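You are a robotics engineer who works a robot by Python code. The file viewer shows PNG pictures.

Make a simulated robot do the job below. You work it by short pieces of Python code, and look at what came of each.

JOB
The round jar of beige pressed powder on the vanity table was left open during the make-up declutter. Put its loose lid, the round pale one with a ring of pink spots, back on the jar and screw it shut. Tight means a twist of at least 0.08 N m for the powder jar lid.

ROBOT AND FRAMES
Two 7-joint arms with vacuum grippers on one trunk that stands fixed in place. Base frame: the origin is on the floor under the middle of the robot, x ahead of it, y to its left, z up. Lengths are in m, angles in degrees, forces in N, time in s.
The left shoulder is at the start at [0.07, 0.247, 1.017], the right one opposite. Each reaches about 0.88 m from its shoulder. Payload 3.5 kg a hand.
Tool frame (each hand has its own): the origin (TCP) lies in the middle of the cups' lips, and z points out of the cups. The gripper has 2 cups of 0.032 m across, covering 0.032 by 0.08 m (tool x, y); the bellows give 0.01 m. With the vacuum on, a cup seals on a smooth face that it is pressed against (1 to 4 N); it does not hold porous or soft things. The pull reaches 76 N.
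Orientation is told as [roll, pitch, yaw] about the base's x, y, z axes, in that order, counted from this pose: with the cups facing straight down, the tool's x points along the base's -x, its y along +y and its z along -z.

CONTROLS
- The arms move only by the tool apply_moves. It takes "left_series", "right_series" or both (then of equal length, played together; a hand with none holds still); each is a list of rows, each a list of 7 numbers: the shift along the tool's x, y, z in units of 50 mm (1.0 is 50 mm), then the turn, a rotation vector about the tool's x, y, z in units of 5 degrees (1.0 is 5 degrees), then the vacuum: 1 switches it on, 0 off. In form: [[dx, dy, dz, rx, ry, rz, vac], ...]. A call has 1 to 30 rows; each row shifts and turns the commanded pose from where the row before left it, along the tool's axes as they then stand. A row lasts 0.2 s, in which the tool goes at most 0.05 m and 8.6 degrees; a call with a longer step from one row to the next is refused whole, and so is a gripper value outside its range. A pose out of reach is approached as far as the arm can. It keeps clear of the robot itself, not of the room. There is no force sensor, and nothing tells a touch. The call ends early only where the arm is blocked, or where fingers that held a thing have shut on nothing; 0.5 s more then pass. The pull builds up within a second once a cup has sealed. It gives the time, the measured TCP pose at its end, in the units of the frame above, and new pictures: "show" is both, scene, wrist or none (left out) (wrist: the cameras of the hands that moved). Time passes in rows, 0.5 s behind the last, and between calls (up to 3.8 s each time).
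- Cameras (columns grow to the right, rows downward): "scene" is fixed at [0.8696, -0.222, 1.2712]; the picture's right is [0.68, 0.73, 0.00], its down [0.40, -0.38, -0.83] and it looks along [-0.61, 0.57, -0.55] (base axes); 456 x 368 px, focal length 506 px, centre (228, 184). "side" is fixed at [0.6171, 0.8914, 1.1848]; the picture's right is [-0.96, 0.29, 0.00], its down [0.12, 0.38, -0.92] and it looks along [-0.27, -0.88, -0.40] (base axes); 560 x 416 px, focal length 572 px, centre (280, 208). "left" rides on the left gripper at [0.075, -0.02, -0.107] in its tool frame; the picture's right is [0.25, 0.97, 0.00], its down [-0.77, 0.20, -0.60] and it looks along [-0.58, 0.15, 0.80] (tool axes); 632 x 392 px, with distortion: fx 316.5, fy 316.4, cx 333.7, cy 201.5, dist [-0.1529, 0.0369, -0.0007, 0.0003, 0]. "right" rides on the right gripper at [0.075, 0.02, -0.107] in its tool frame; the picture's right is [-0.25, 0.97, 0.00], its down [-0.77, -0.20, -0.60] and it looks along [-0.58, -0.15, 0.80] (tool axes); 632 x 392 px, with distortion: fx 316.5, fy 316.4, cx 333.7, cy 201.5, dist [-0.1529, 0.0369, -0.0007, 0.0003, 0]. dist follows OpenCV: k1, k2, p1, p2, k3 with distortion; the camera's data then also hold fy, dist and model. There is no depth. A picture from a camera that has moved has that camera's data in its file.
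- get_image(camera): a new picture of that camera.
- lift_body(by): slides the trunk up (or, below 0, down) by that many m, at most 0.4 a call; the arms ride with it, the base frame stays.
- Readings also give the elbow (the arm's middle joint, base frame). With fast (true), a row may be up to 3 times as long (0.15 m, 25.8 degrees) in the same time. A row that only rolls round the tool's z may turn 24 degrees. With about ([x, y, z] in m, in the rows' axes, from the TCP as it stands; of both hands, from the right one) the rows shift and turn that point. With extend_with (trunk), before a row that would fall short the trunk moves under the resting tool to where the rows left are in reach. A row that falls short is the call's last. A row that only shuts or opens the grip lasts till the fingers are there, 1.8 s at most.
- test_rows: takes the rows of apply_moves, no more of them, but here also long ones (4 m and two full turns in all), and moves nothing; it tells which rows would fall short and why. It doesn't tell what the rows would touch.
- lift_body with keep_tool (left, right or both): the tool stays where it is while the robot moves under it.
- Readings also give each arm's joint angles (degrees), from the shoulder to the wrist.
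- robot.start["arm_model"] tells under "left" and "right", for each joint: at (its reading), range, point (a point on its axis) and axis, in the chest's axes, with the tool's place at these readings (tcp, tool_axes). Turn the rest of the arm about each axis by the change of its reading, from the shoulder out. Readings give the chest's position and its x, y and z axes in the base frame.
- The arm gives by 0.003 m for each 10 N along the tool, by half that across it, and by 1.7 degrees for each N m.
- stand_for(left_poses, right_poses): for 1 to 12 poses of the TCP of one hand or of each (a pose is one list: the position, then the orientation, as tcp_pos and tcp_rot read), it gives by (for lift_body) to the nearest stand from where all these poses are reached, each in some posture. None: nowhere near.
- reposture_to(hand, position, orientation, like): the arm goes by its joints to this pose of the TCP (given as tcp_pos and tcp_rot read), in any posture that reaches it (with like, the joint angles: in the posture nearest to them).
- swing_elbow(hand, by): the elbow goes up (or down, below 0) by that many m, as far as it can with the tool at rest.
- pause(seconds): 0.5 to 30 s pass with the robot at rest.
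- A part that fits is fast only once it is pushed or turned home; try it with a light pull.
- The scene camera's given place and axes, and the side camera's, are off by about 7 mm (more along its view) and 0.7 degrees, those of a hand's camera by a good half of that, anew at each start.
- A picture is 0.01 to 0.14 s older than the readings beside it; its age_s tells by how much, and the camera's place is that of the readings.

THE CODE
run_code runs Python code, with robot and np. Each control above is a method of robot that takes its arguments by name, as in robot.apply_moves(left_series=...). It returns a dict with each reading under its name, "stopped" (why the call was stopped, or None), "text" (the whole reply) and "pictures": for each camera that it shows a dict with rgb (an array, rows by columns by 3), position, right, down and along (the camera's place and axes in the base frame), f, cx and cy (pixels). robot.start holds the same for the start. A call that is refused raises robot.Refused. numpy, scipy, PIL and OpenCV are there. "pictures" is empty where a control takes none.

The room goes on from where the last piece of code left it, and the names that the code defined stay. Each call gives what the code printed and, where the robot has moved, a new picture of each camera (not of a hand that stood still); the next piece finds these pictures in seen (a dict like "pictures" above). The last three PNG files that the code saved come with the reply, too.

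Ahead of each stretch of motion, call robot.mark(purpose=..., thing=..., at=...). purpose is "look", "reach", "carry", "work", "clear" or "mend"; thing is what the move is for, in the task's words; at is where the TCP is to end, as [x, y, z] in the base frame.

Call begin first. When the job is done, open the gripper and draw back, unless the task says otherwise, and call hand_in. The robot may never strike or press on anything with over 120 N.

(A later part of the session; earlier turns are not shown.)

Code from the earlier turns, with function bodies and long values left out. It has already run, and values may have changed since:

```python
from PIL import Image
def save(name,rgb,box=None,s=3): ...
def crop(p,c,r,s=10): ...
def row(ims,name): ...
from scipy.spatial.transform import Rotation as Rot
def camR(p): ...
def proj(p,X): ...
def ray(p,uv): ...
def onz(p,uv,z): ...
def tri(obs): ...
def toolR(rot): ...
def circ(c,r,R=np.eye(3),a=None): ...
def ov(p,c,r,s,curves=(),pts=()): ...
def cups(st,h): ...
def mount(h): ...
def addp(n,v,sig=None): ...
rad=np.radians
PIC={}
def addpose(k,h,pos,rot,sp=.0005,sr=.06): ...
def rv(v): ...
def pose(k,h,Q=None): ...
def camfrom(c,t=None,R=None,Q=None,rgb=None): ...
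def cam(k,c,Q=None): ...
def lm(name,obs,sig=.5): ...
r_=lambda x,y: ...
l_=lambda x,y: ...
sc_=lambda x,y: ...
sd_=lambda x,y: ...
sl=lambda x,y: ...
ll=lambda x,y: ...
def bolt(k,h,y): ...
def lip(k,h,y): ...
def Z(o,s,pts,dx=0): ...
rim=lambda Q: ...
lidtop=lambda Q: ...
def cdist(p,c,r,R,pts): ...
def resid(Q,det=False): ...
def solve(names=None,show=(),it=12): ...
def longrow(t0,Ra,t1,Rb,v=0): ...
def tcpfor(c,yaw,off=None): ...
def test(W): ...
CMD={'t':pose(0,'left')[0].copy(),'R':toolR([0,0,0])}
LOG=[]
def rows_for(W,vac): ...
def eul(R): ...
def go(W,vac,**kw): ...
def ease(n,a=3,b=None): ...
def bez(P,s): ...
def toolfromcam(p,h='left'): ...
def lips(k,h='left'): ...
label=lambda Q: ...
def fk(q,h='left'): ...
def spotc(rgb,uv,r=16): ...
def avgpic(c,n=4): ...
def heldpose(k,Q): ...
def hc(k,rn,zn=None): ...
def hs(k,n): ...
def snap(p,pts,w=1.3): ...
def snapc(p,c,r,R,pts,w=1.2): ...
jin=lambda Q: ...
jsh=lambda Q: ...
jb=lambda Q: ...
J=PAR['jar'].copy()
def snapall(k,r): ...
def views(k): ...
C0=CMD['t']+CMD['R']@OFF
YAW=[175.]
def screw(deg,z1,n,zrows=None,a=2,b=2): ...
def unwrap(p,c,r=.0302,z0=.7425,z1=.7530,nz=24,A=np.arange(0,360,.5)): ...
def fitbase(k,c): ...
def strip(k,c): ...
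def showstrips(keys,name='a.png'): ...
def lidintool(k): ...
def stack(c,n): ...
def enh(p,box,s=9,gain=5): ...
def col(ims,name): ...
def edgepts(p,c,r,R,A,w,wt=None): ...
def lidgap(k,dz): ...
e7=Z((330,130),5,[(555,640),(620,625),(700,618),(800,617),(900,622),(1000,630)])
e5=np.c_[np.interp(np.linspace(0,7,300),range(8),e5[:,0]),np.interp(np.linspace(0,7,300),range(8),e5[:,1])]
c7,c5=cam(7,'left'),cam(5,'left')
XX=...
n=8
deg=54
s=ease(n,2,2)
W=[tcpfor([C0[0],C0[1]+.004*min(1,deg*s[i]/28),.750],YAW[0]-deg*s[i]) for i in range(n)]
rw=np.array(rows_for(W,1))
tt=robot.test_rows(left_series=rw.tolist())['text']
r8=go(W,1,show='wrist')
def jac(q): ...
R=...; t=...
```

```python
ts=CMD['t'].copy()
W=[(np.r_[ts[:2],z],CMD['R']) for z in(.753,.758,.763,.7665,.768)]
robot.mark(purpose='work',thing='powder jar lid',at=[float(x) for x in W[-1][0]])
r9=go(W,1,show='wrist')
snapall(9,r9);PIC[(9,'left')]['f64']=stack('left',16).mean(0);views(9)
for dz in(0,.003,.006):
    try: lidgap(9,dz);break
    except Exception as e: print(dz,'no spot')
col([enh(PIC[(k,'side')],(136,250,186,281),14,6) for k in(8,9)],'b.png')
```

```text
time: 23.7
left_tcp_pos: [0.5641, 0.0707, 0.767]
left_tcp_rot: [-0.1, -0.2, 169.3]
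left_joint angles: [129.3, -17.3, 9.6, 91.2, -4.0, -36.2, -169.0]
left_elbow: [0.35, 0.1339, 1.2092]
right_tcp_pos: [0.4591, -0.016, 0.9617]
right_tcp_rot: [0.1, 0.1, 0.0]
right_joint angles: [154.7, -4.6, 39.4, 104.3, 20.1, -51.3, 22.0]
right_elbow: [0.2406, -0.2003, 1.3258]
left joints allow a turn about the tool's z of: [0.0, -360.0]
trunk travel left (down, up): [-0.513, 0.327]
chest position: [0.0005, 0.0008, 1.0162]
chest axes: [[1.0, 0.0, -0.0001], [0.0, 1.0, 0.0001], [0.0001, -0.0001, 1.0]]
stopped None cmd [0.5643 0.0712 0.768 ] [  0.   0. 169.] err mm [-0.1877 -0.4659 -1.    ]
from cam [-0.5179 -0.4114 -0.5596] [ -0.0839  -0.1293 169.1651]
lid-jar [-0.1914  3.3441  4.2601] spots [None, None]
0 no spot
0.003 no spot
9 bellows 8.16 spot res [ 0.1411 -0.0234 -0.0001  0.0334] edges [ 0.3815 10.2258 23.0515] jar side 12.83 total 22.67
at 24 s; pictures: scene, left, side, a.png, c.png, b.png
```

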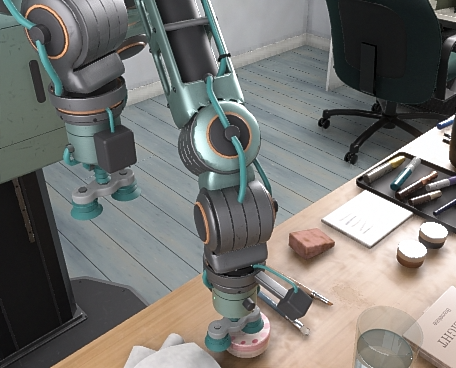

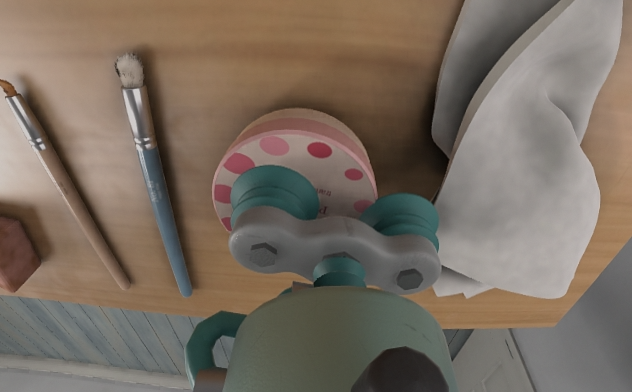

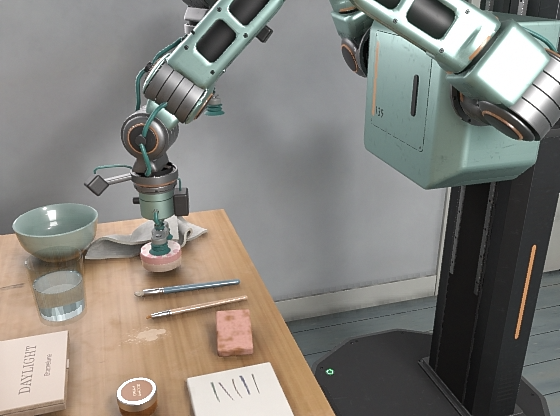

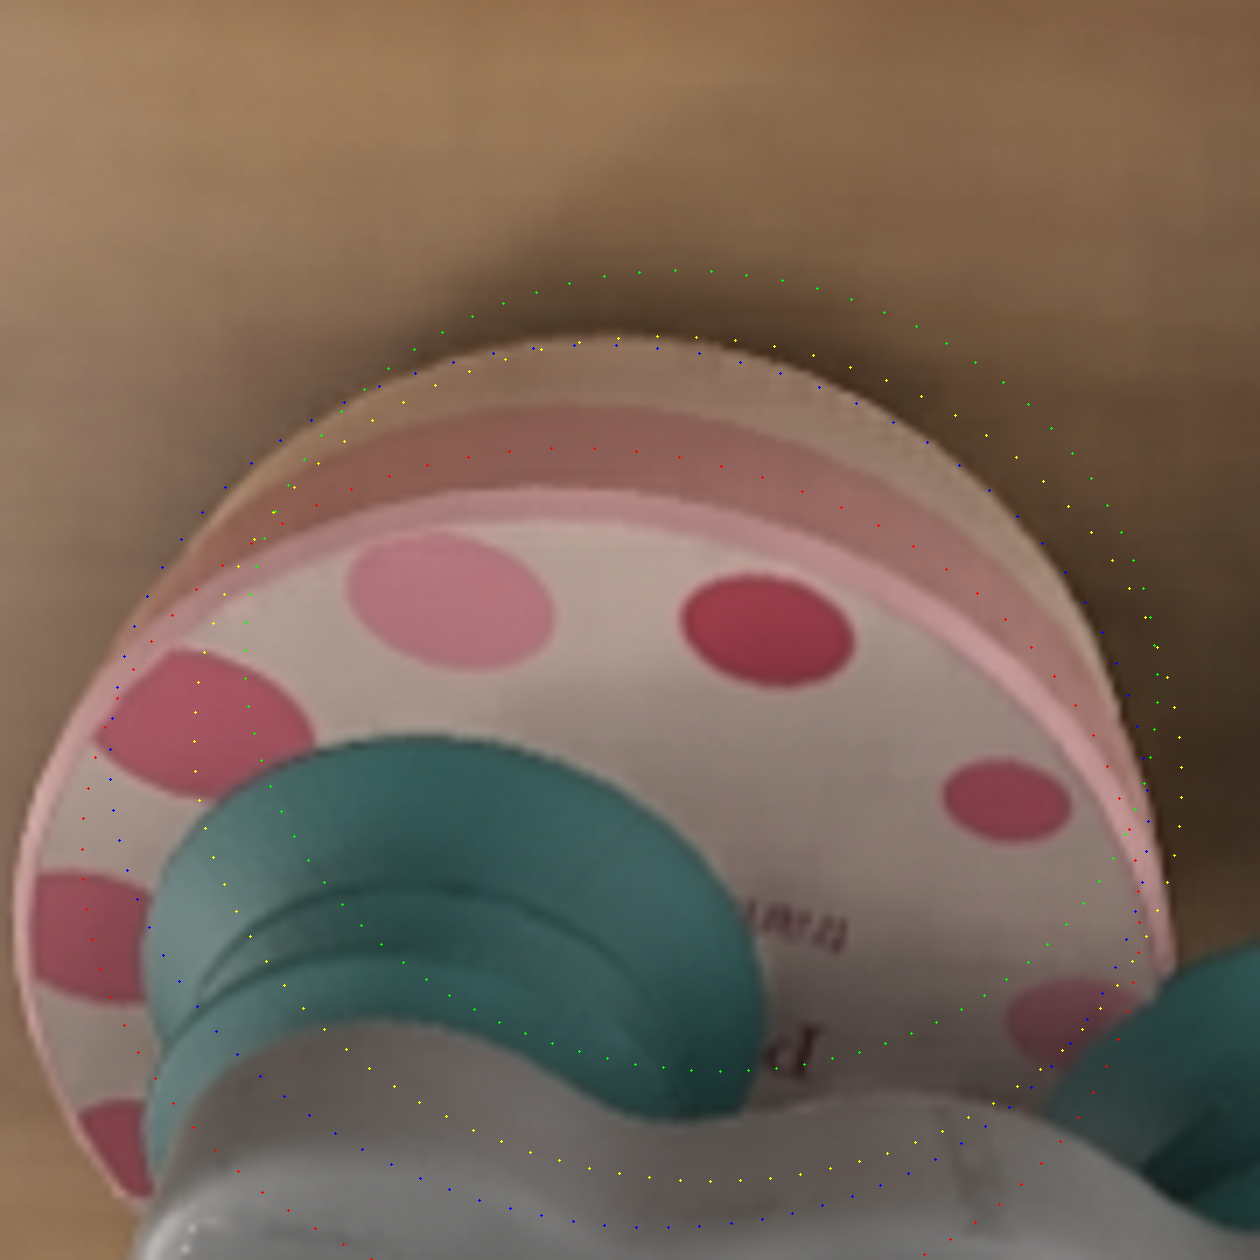

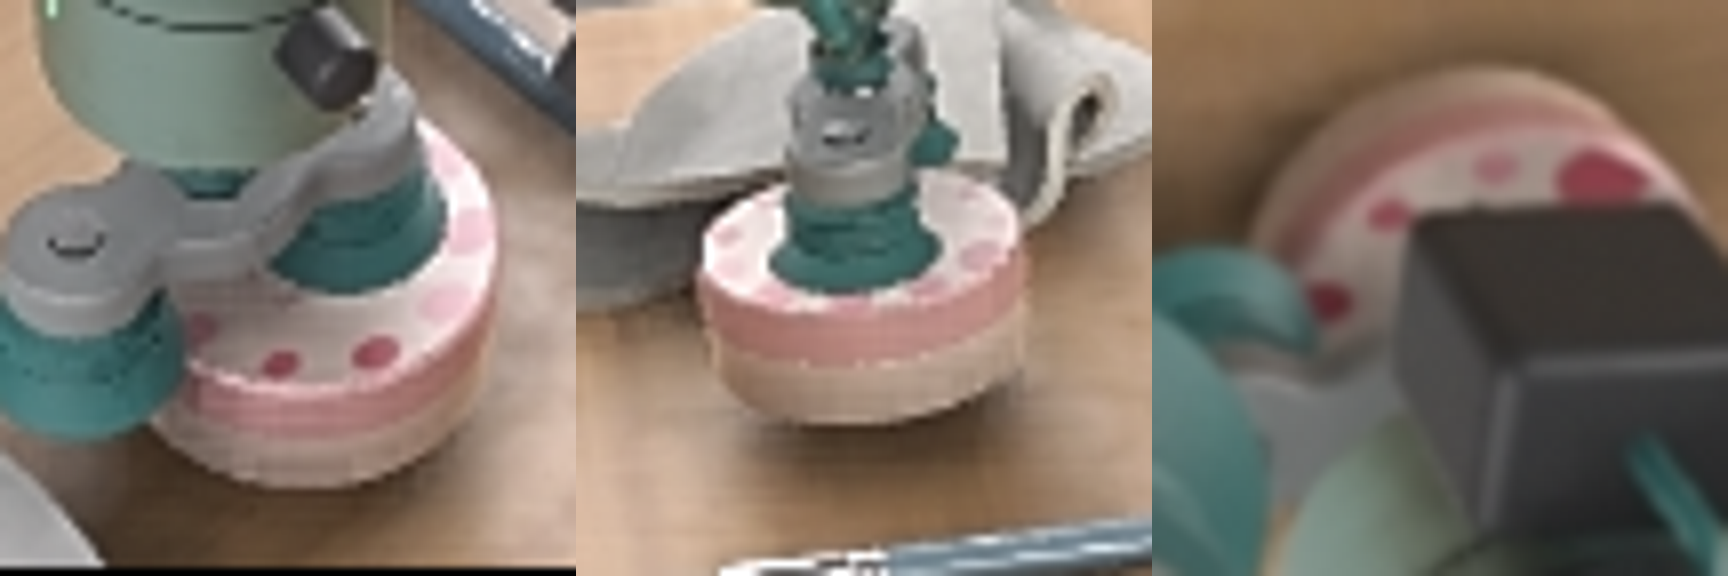

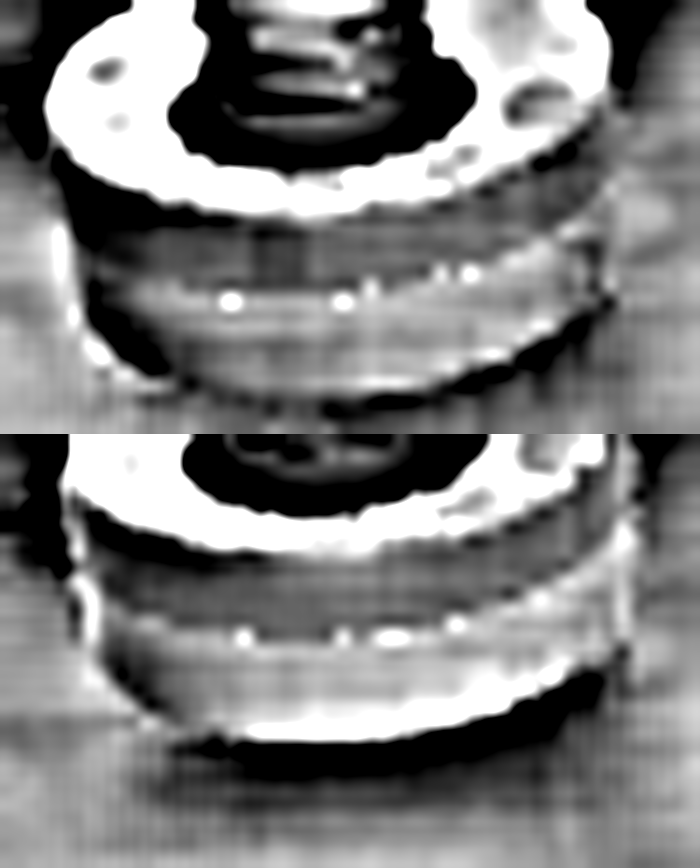

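```python
back=66;n=10;s=ease(n,2,2)
zs=np.interp(np.arange(1,n+1),[0,4,n],[.768,.7665,.760])
W1=[tcpfor([C0[0],C0[1],zs[i]],YAW[0]+back*s[i]) for i in range(n)]
W2=[tcpfor([C0[0],C0[1],z],YAW[0]+back) for z in(.756,.751,.747)]
W3=[tcpfor([C0[0],C0[1],.7455],YAW[0]+back*(1-s[i])) for i in range(n)]
W=W1+W2+W3
rw=np.array(rows_for(W,1));assert np.abs(rw[:,5]).max()*5<8.58
tt=robot.test_rows(left_series=rw.tolist())['text'];print(tt);assert 'every row' in tt
robot.mark(purpose='work',thing='powder jar lid',at=[float(x) for x in W[-1][0]])
r10=go(W,1,show='wrist')
t,R=toolfromcam(r10['pictures']['left']);print('at end',(t-CMD['t'])*1000,eul(R))
snapall(10,r10);PIC[(10,'left')]['f64']=stack('left',16).mean(0);views(10)
try: lidgap(10,.009)
except Exception as e: print('no spot',e)
col([enh(PIC[(k,'side')],(136,250,186,281),14,6) for k in(8,10)],'b.png')
```

```text
every row is in reach
time: 28.6
left_tcp_pos: [0.5655, 0.0698, 0.7547]
left_tcp_rot: [-0.2, 0.3, 169.6]
left_joint angles: [127.3, -17.8, 8.7, 90.4, -4.3, -34.6, -168.6]
left_elbow: [0.3567, 0.1335, 1.196]
right_tcp_pos: [0.4573, -0.017, 0.963]
right_tcp_rot: [0.1, 0.0, 0.0]
right_joint angles: [154.6, -4.7, 39.3, 104.4, 20.0, -51.0, 22.1]
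right_elbow: [0.2452, -0.1979, 1.3283]
left joints allow a turn about the tool's z of: [0.0, -360.0]
trunk travel left (down, up): [-0.513, 0.327]
chest position: [-0.0008, -0.0021, 1.0171]
chest axes: [[1.0, -0.0002, 0.002], [0.0002, 1.0, 0.0008], [-0.002, -0.0008, 1.0]]
stopped None cmd [0.5643 0.0712 0.7455] [  0.   0. 169.] err mm [ 1.2123 -1.3659  9.2   ]
at end [ 0.4717 -1.0688 10.6809] [ -0.1702   0.4302 169.4785]
from cam [ 0.4717 -1.0688 10.6809] [ -0.1702   0.4302 169.4785]
lid-jar [ 0.9091  2.5782 -7.4991] spots [None, None]
10 bellows 9.72 spot res [ 0.4784 -0.063   0.2905  0.0734] edges [ 0.3612  9.9875 22.7449] jar side 12.76 total 22.38
at 29 s; pictures: scene, left, side, a.png, c.png, b.png
```

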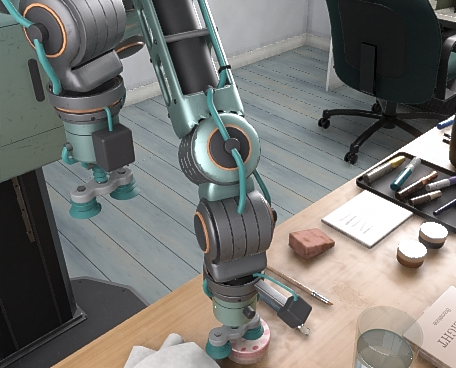

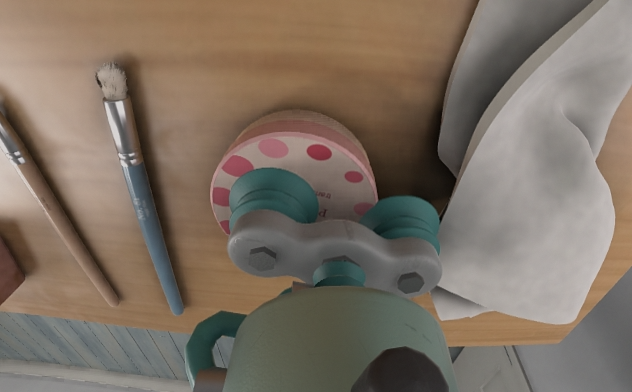

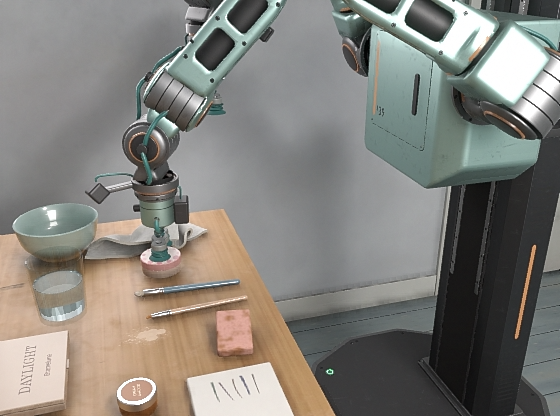

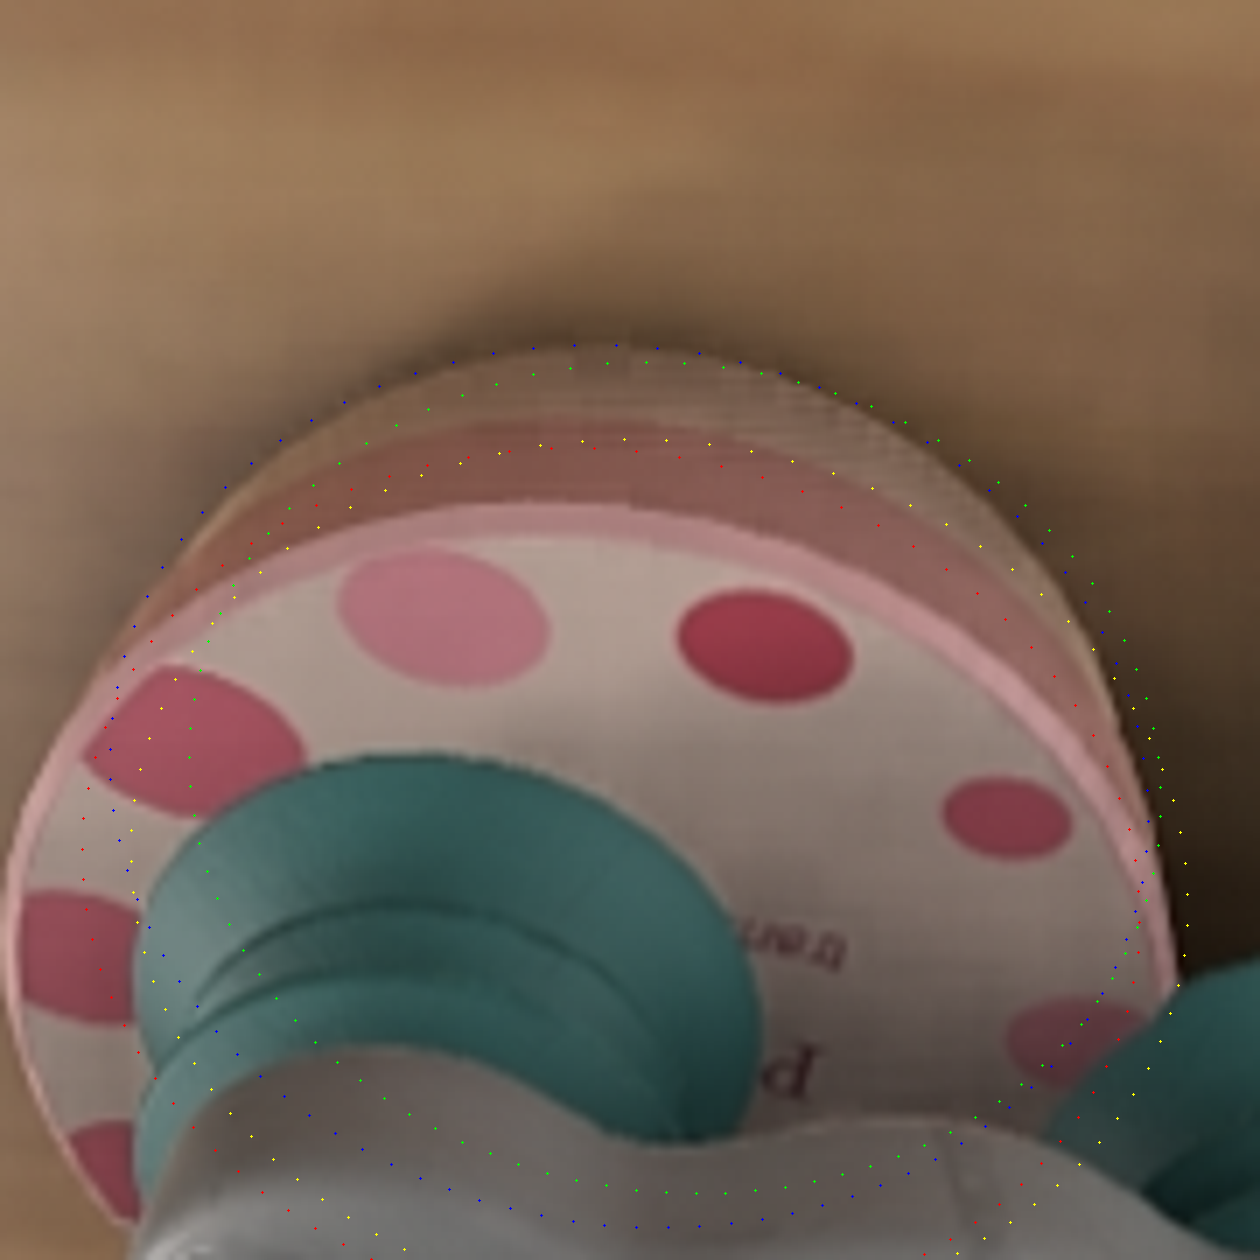

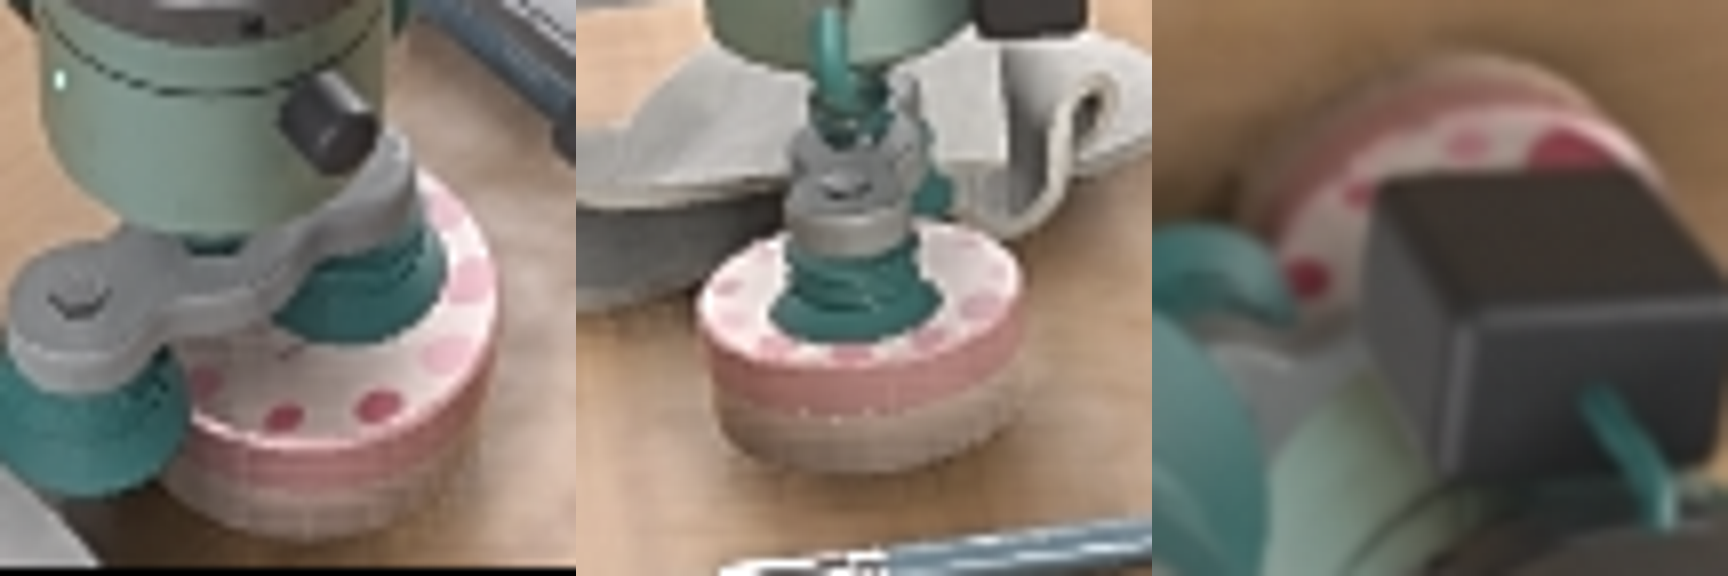

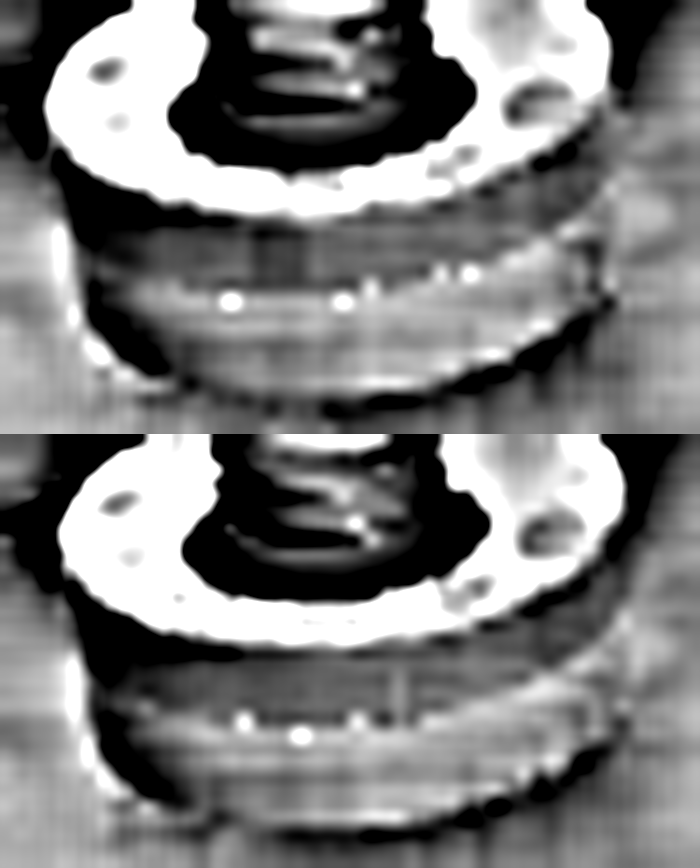

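```python
ts=CMD['t'].copy();end=np.array([.535,.16,.89])
W=[(np.r_[ts[:2],z],CMD['R']) for z in(.749,.753,.7555,.757,.759,.763,.769,.778)]
n=8;s=ease(n,2,4)
pts=bez([W[-1][0],W[-1][0]+[0,0,.05],end-[-.012,.04,.025],end],s)
W+=[(pts[i],toolR([0,0,YAW[0]+36*s[i]])) for i in range(n)]
rw=np.array(rows_for(W,0));assert np.abs(rw[:,5]).max()*5<8.58
tt=robot.test_rows(left_series=rw.tolist())['text'];print(tt);assert 'every row' in tt
robot.mark(purpose='clear',thing='powder jar lid',at=[float(x) for x in end])
r11=go(W,0)
for c in('scene','side','right','left'):PIC[(11,c)]=avgpic(c,3)
row([crop(PIC[(11,'scene')],(244,333),36,8),crop(PIC[(11,'side')],(161,255),36,8),crop(PIC[(11,'right')],(442,142),36,8)],'a.png')
row([Image.fromarray(PIC[(k,'side')]['rgb']).crop((0,190,320,416)).resize((800,565),Image.BICUBIC) for k in(0,11)],'b.png')
row([Image.fromarray(PIC[(k,'right')]['rgb']) for k in(0,11)],'c.png')
print([(fitbase(11,c)-J)[:2]*1000 for c in('side','scene')])
```

```text
every row is in reach
time: 32.2
left_tcp_pos: [0.5344, 0.1603, 0.8884]
left_tcp_rot: [0.1, 0.0, -155.2]
left_joint angles: [147.3, -4.8, 10.0, 103.6, 1.9, -43.4, -145.5]
left_elbow: [0.287, 0.2124, 1.2982]
right_tcp_pos: [0.4602, -0.0165, 0.9625]
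right_tcp_rot: [0.1, 0.1, 0.0]
right_joint angles: [154.6, -4.7, 39.4, 104.4, 20.0, -51.1, 22.0]
right_elbow: [0.2452, -0.1979, 1.3283]
left joints allow a turn about the tool's z of: [30.0, -340.0]
trunk travel left (down, up): [-0.513, 0.327]
chest position: [-0.0, -0.0001, 1.0176]
chest axes: [[1.0, 0.0, 0.0], [0.0, 1.0, -0.0001], [0.0, 0.0001, 1.0]]
stopped None cmd [0.535 0.16  0.89 ] [   0.    0. -155.] err mm [-0.6  0.3 -1.6]
[array([-0.4827,  4.0794]), array([-0.7783,  1.4885])]
at 32 s; pictures: scene, left, side, a.png, b.png, c.png
```

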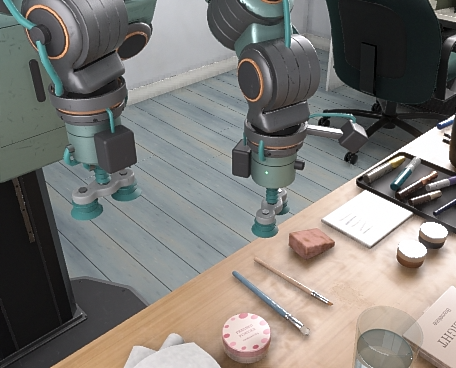

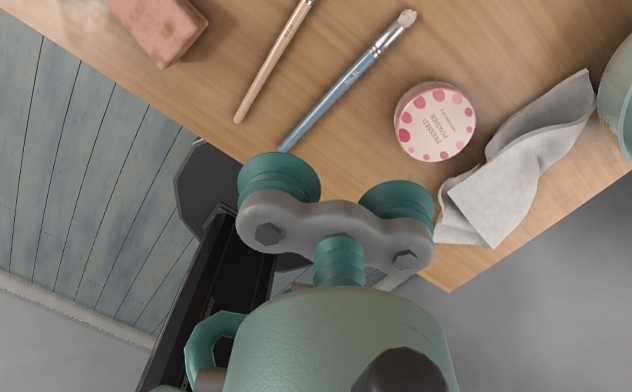

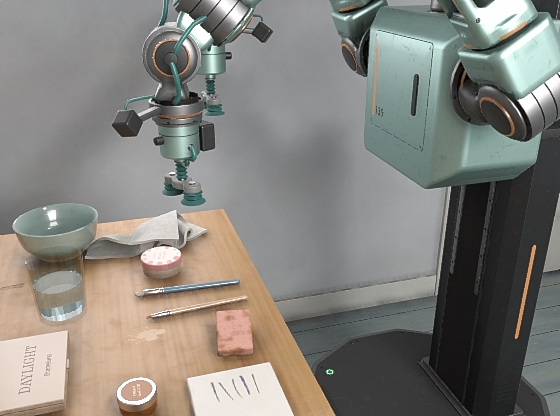

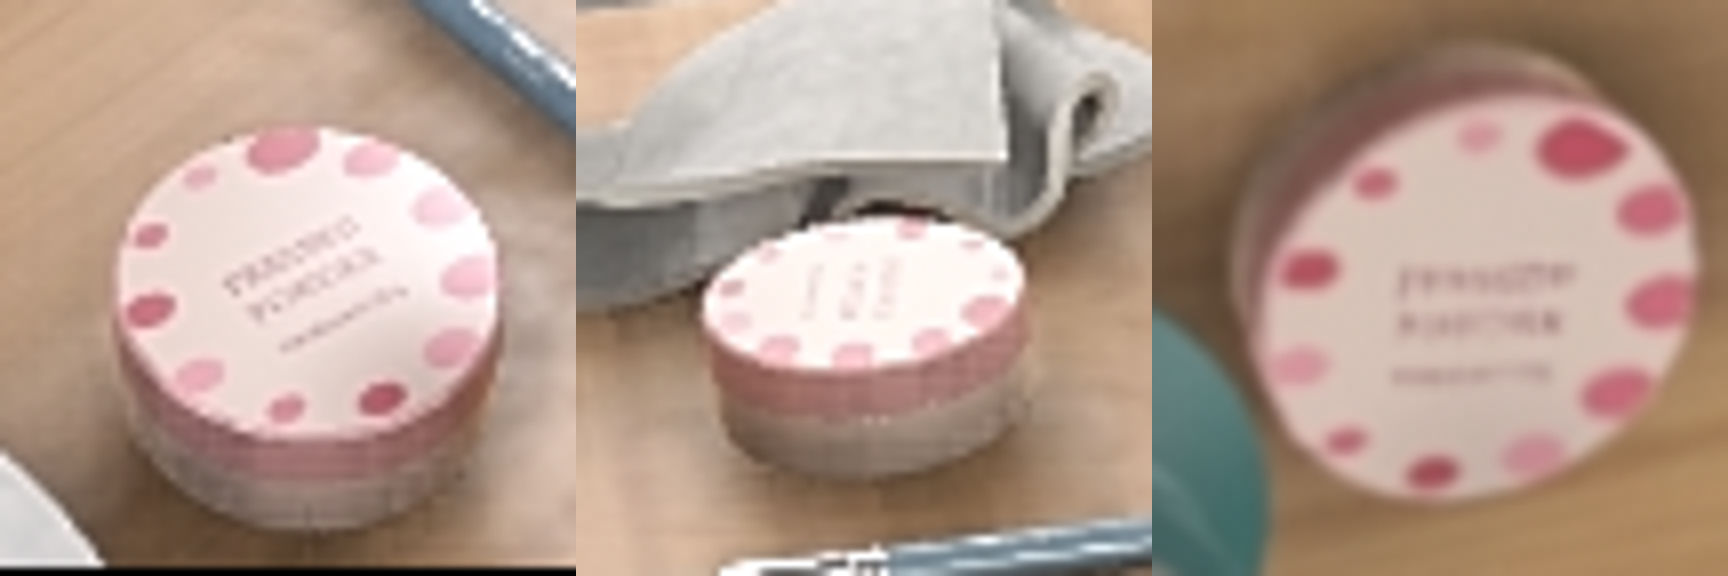

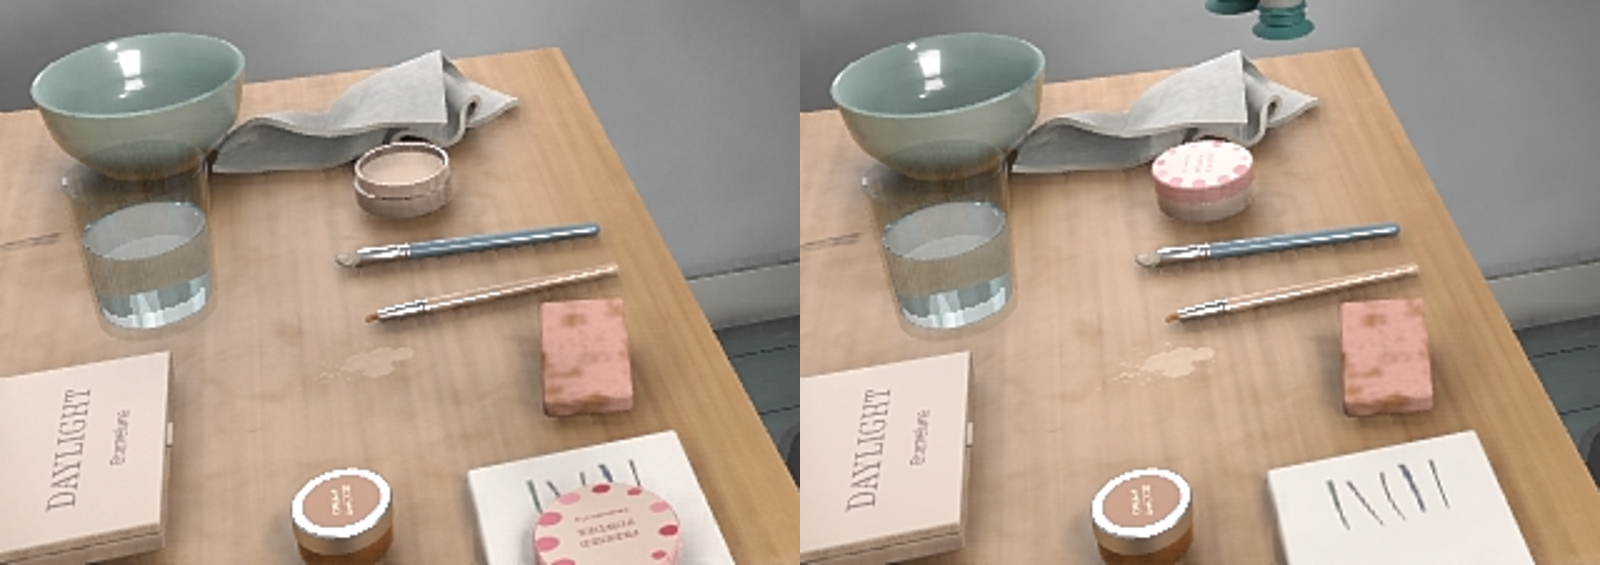

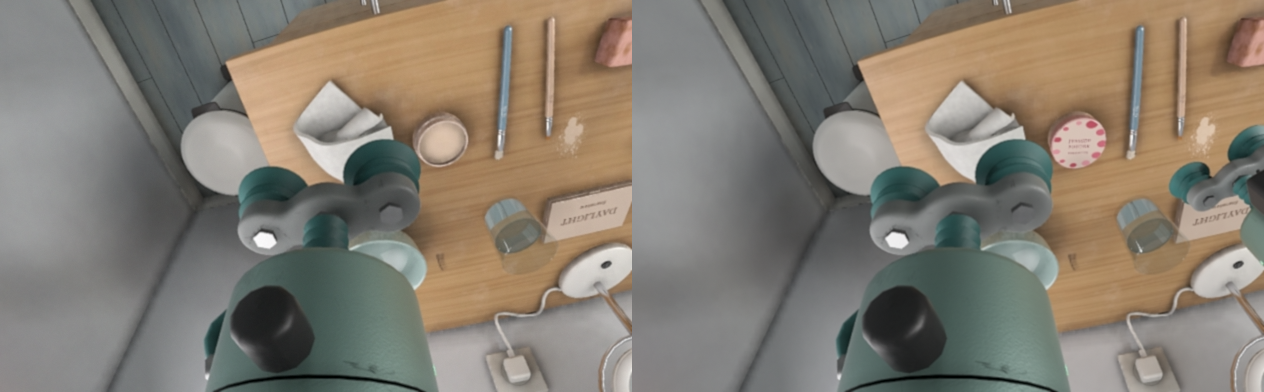

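Request:
hand_in()

```text
Handed in.
```

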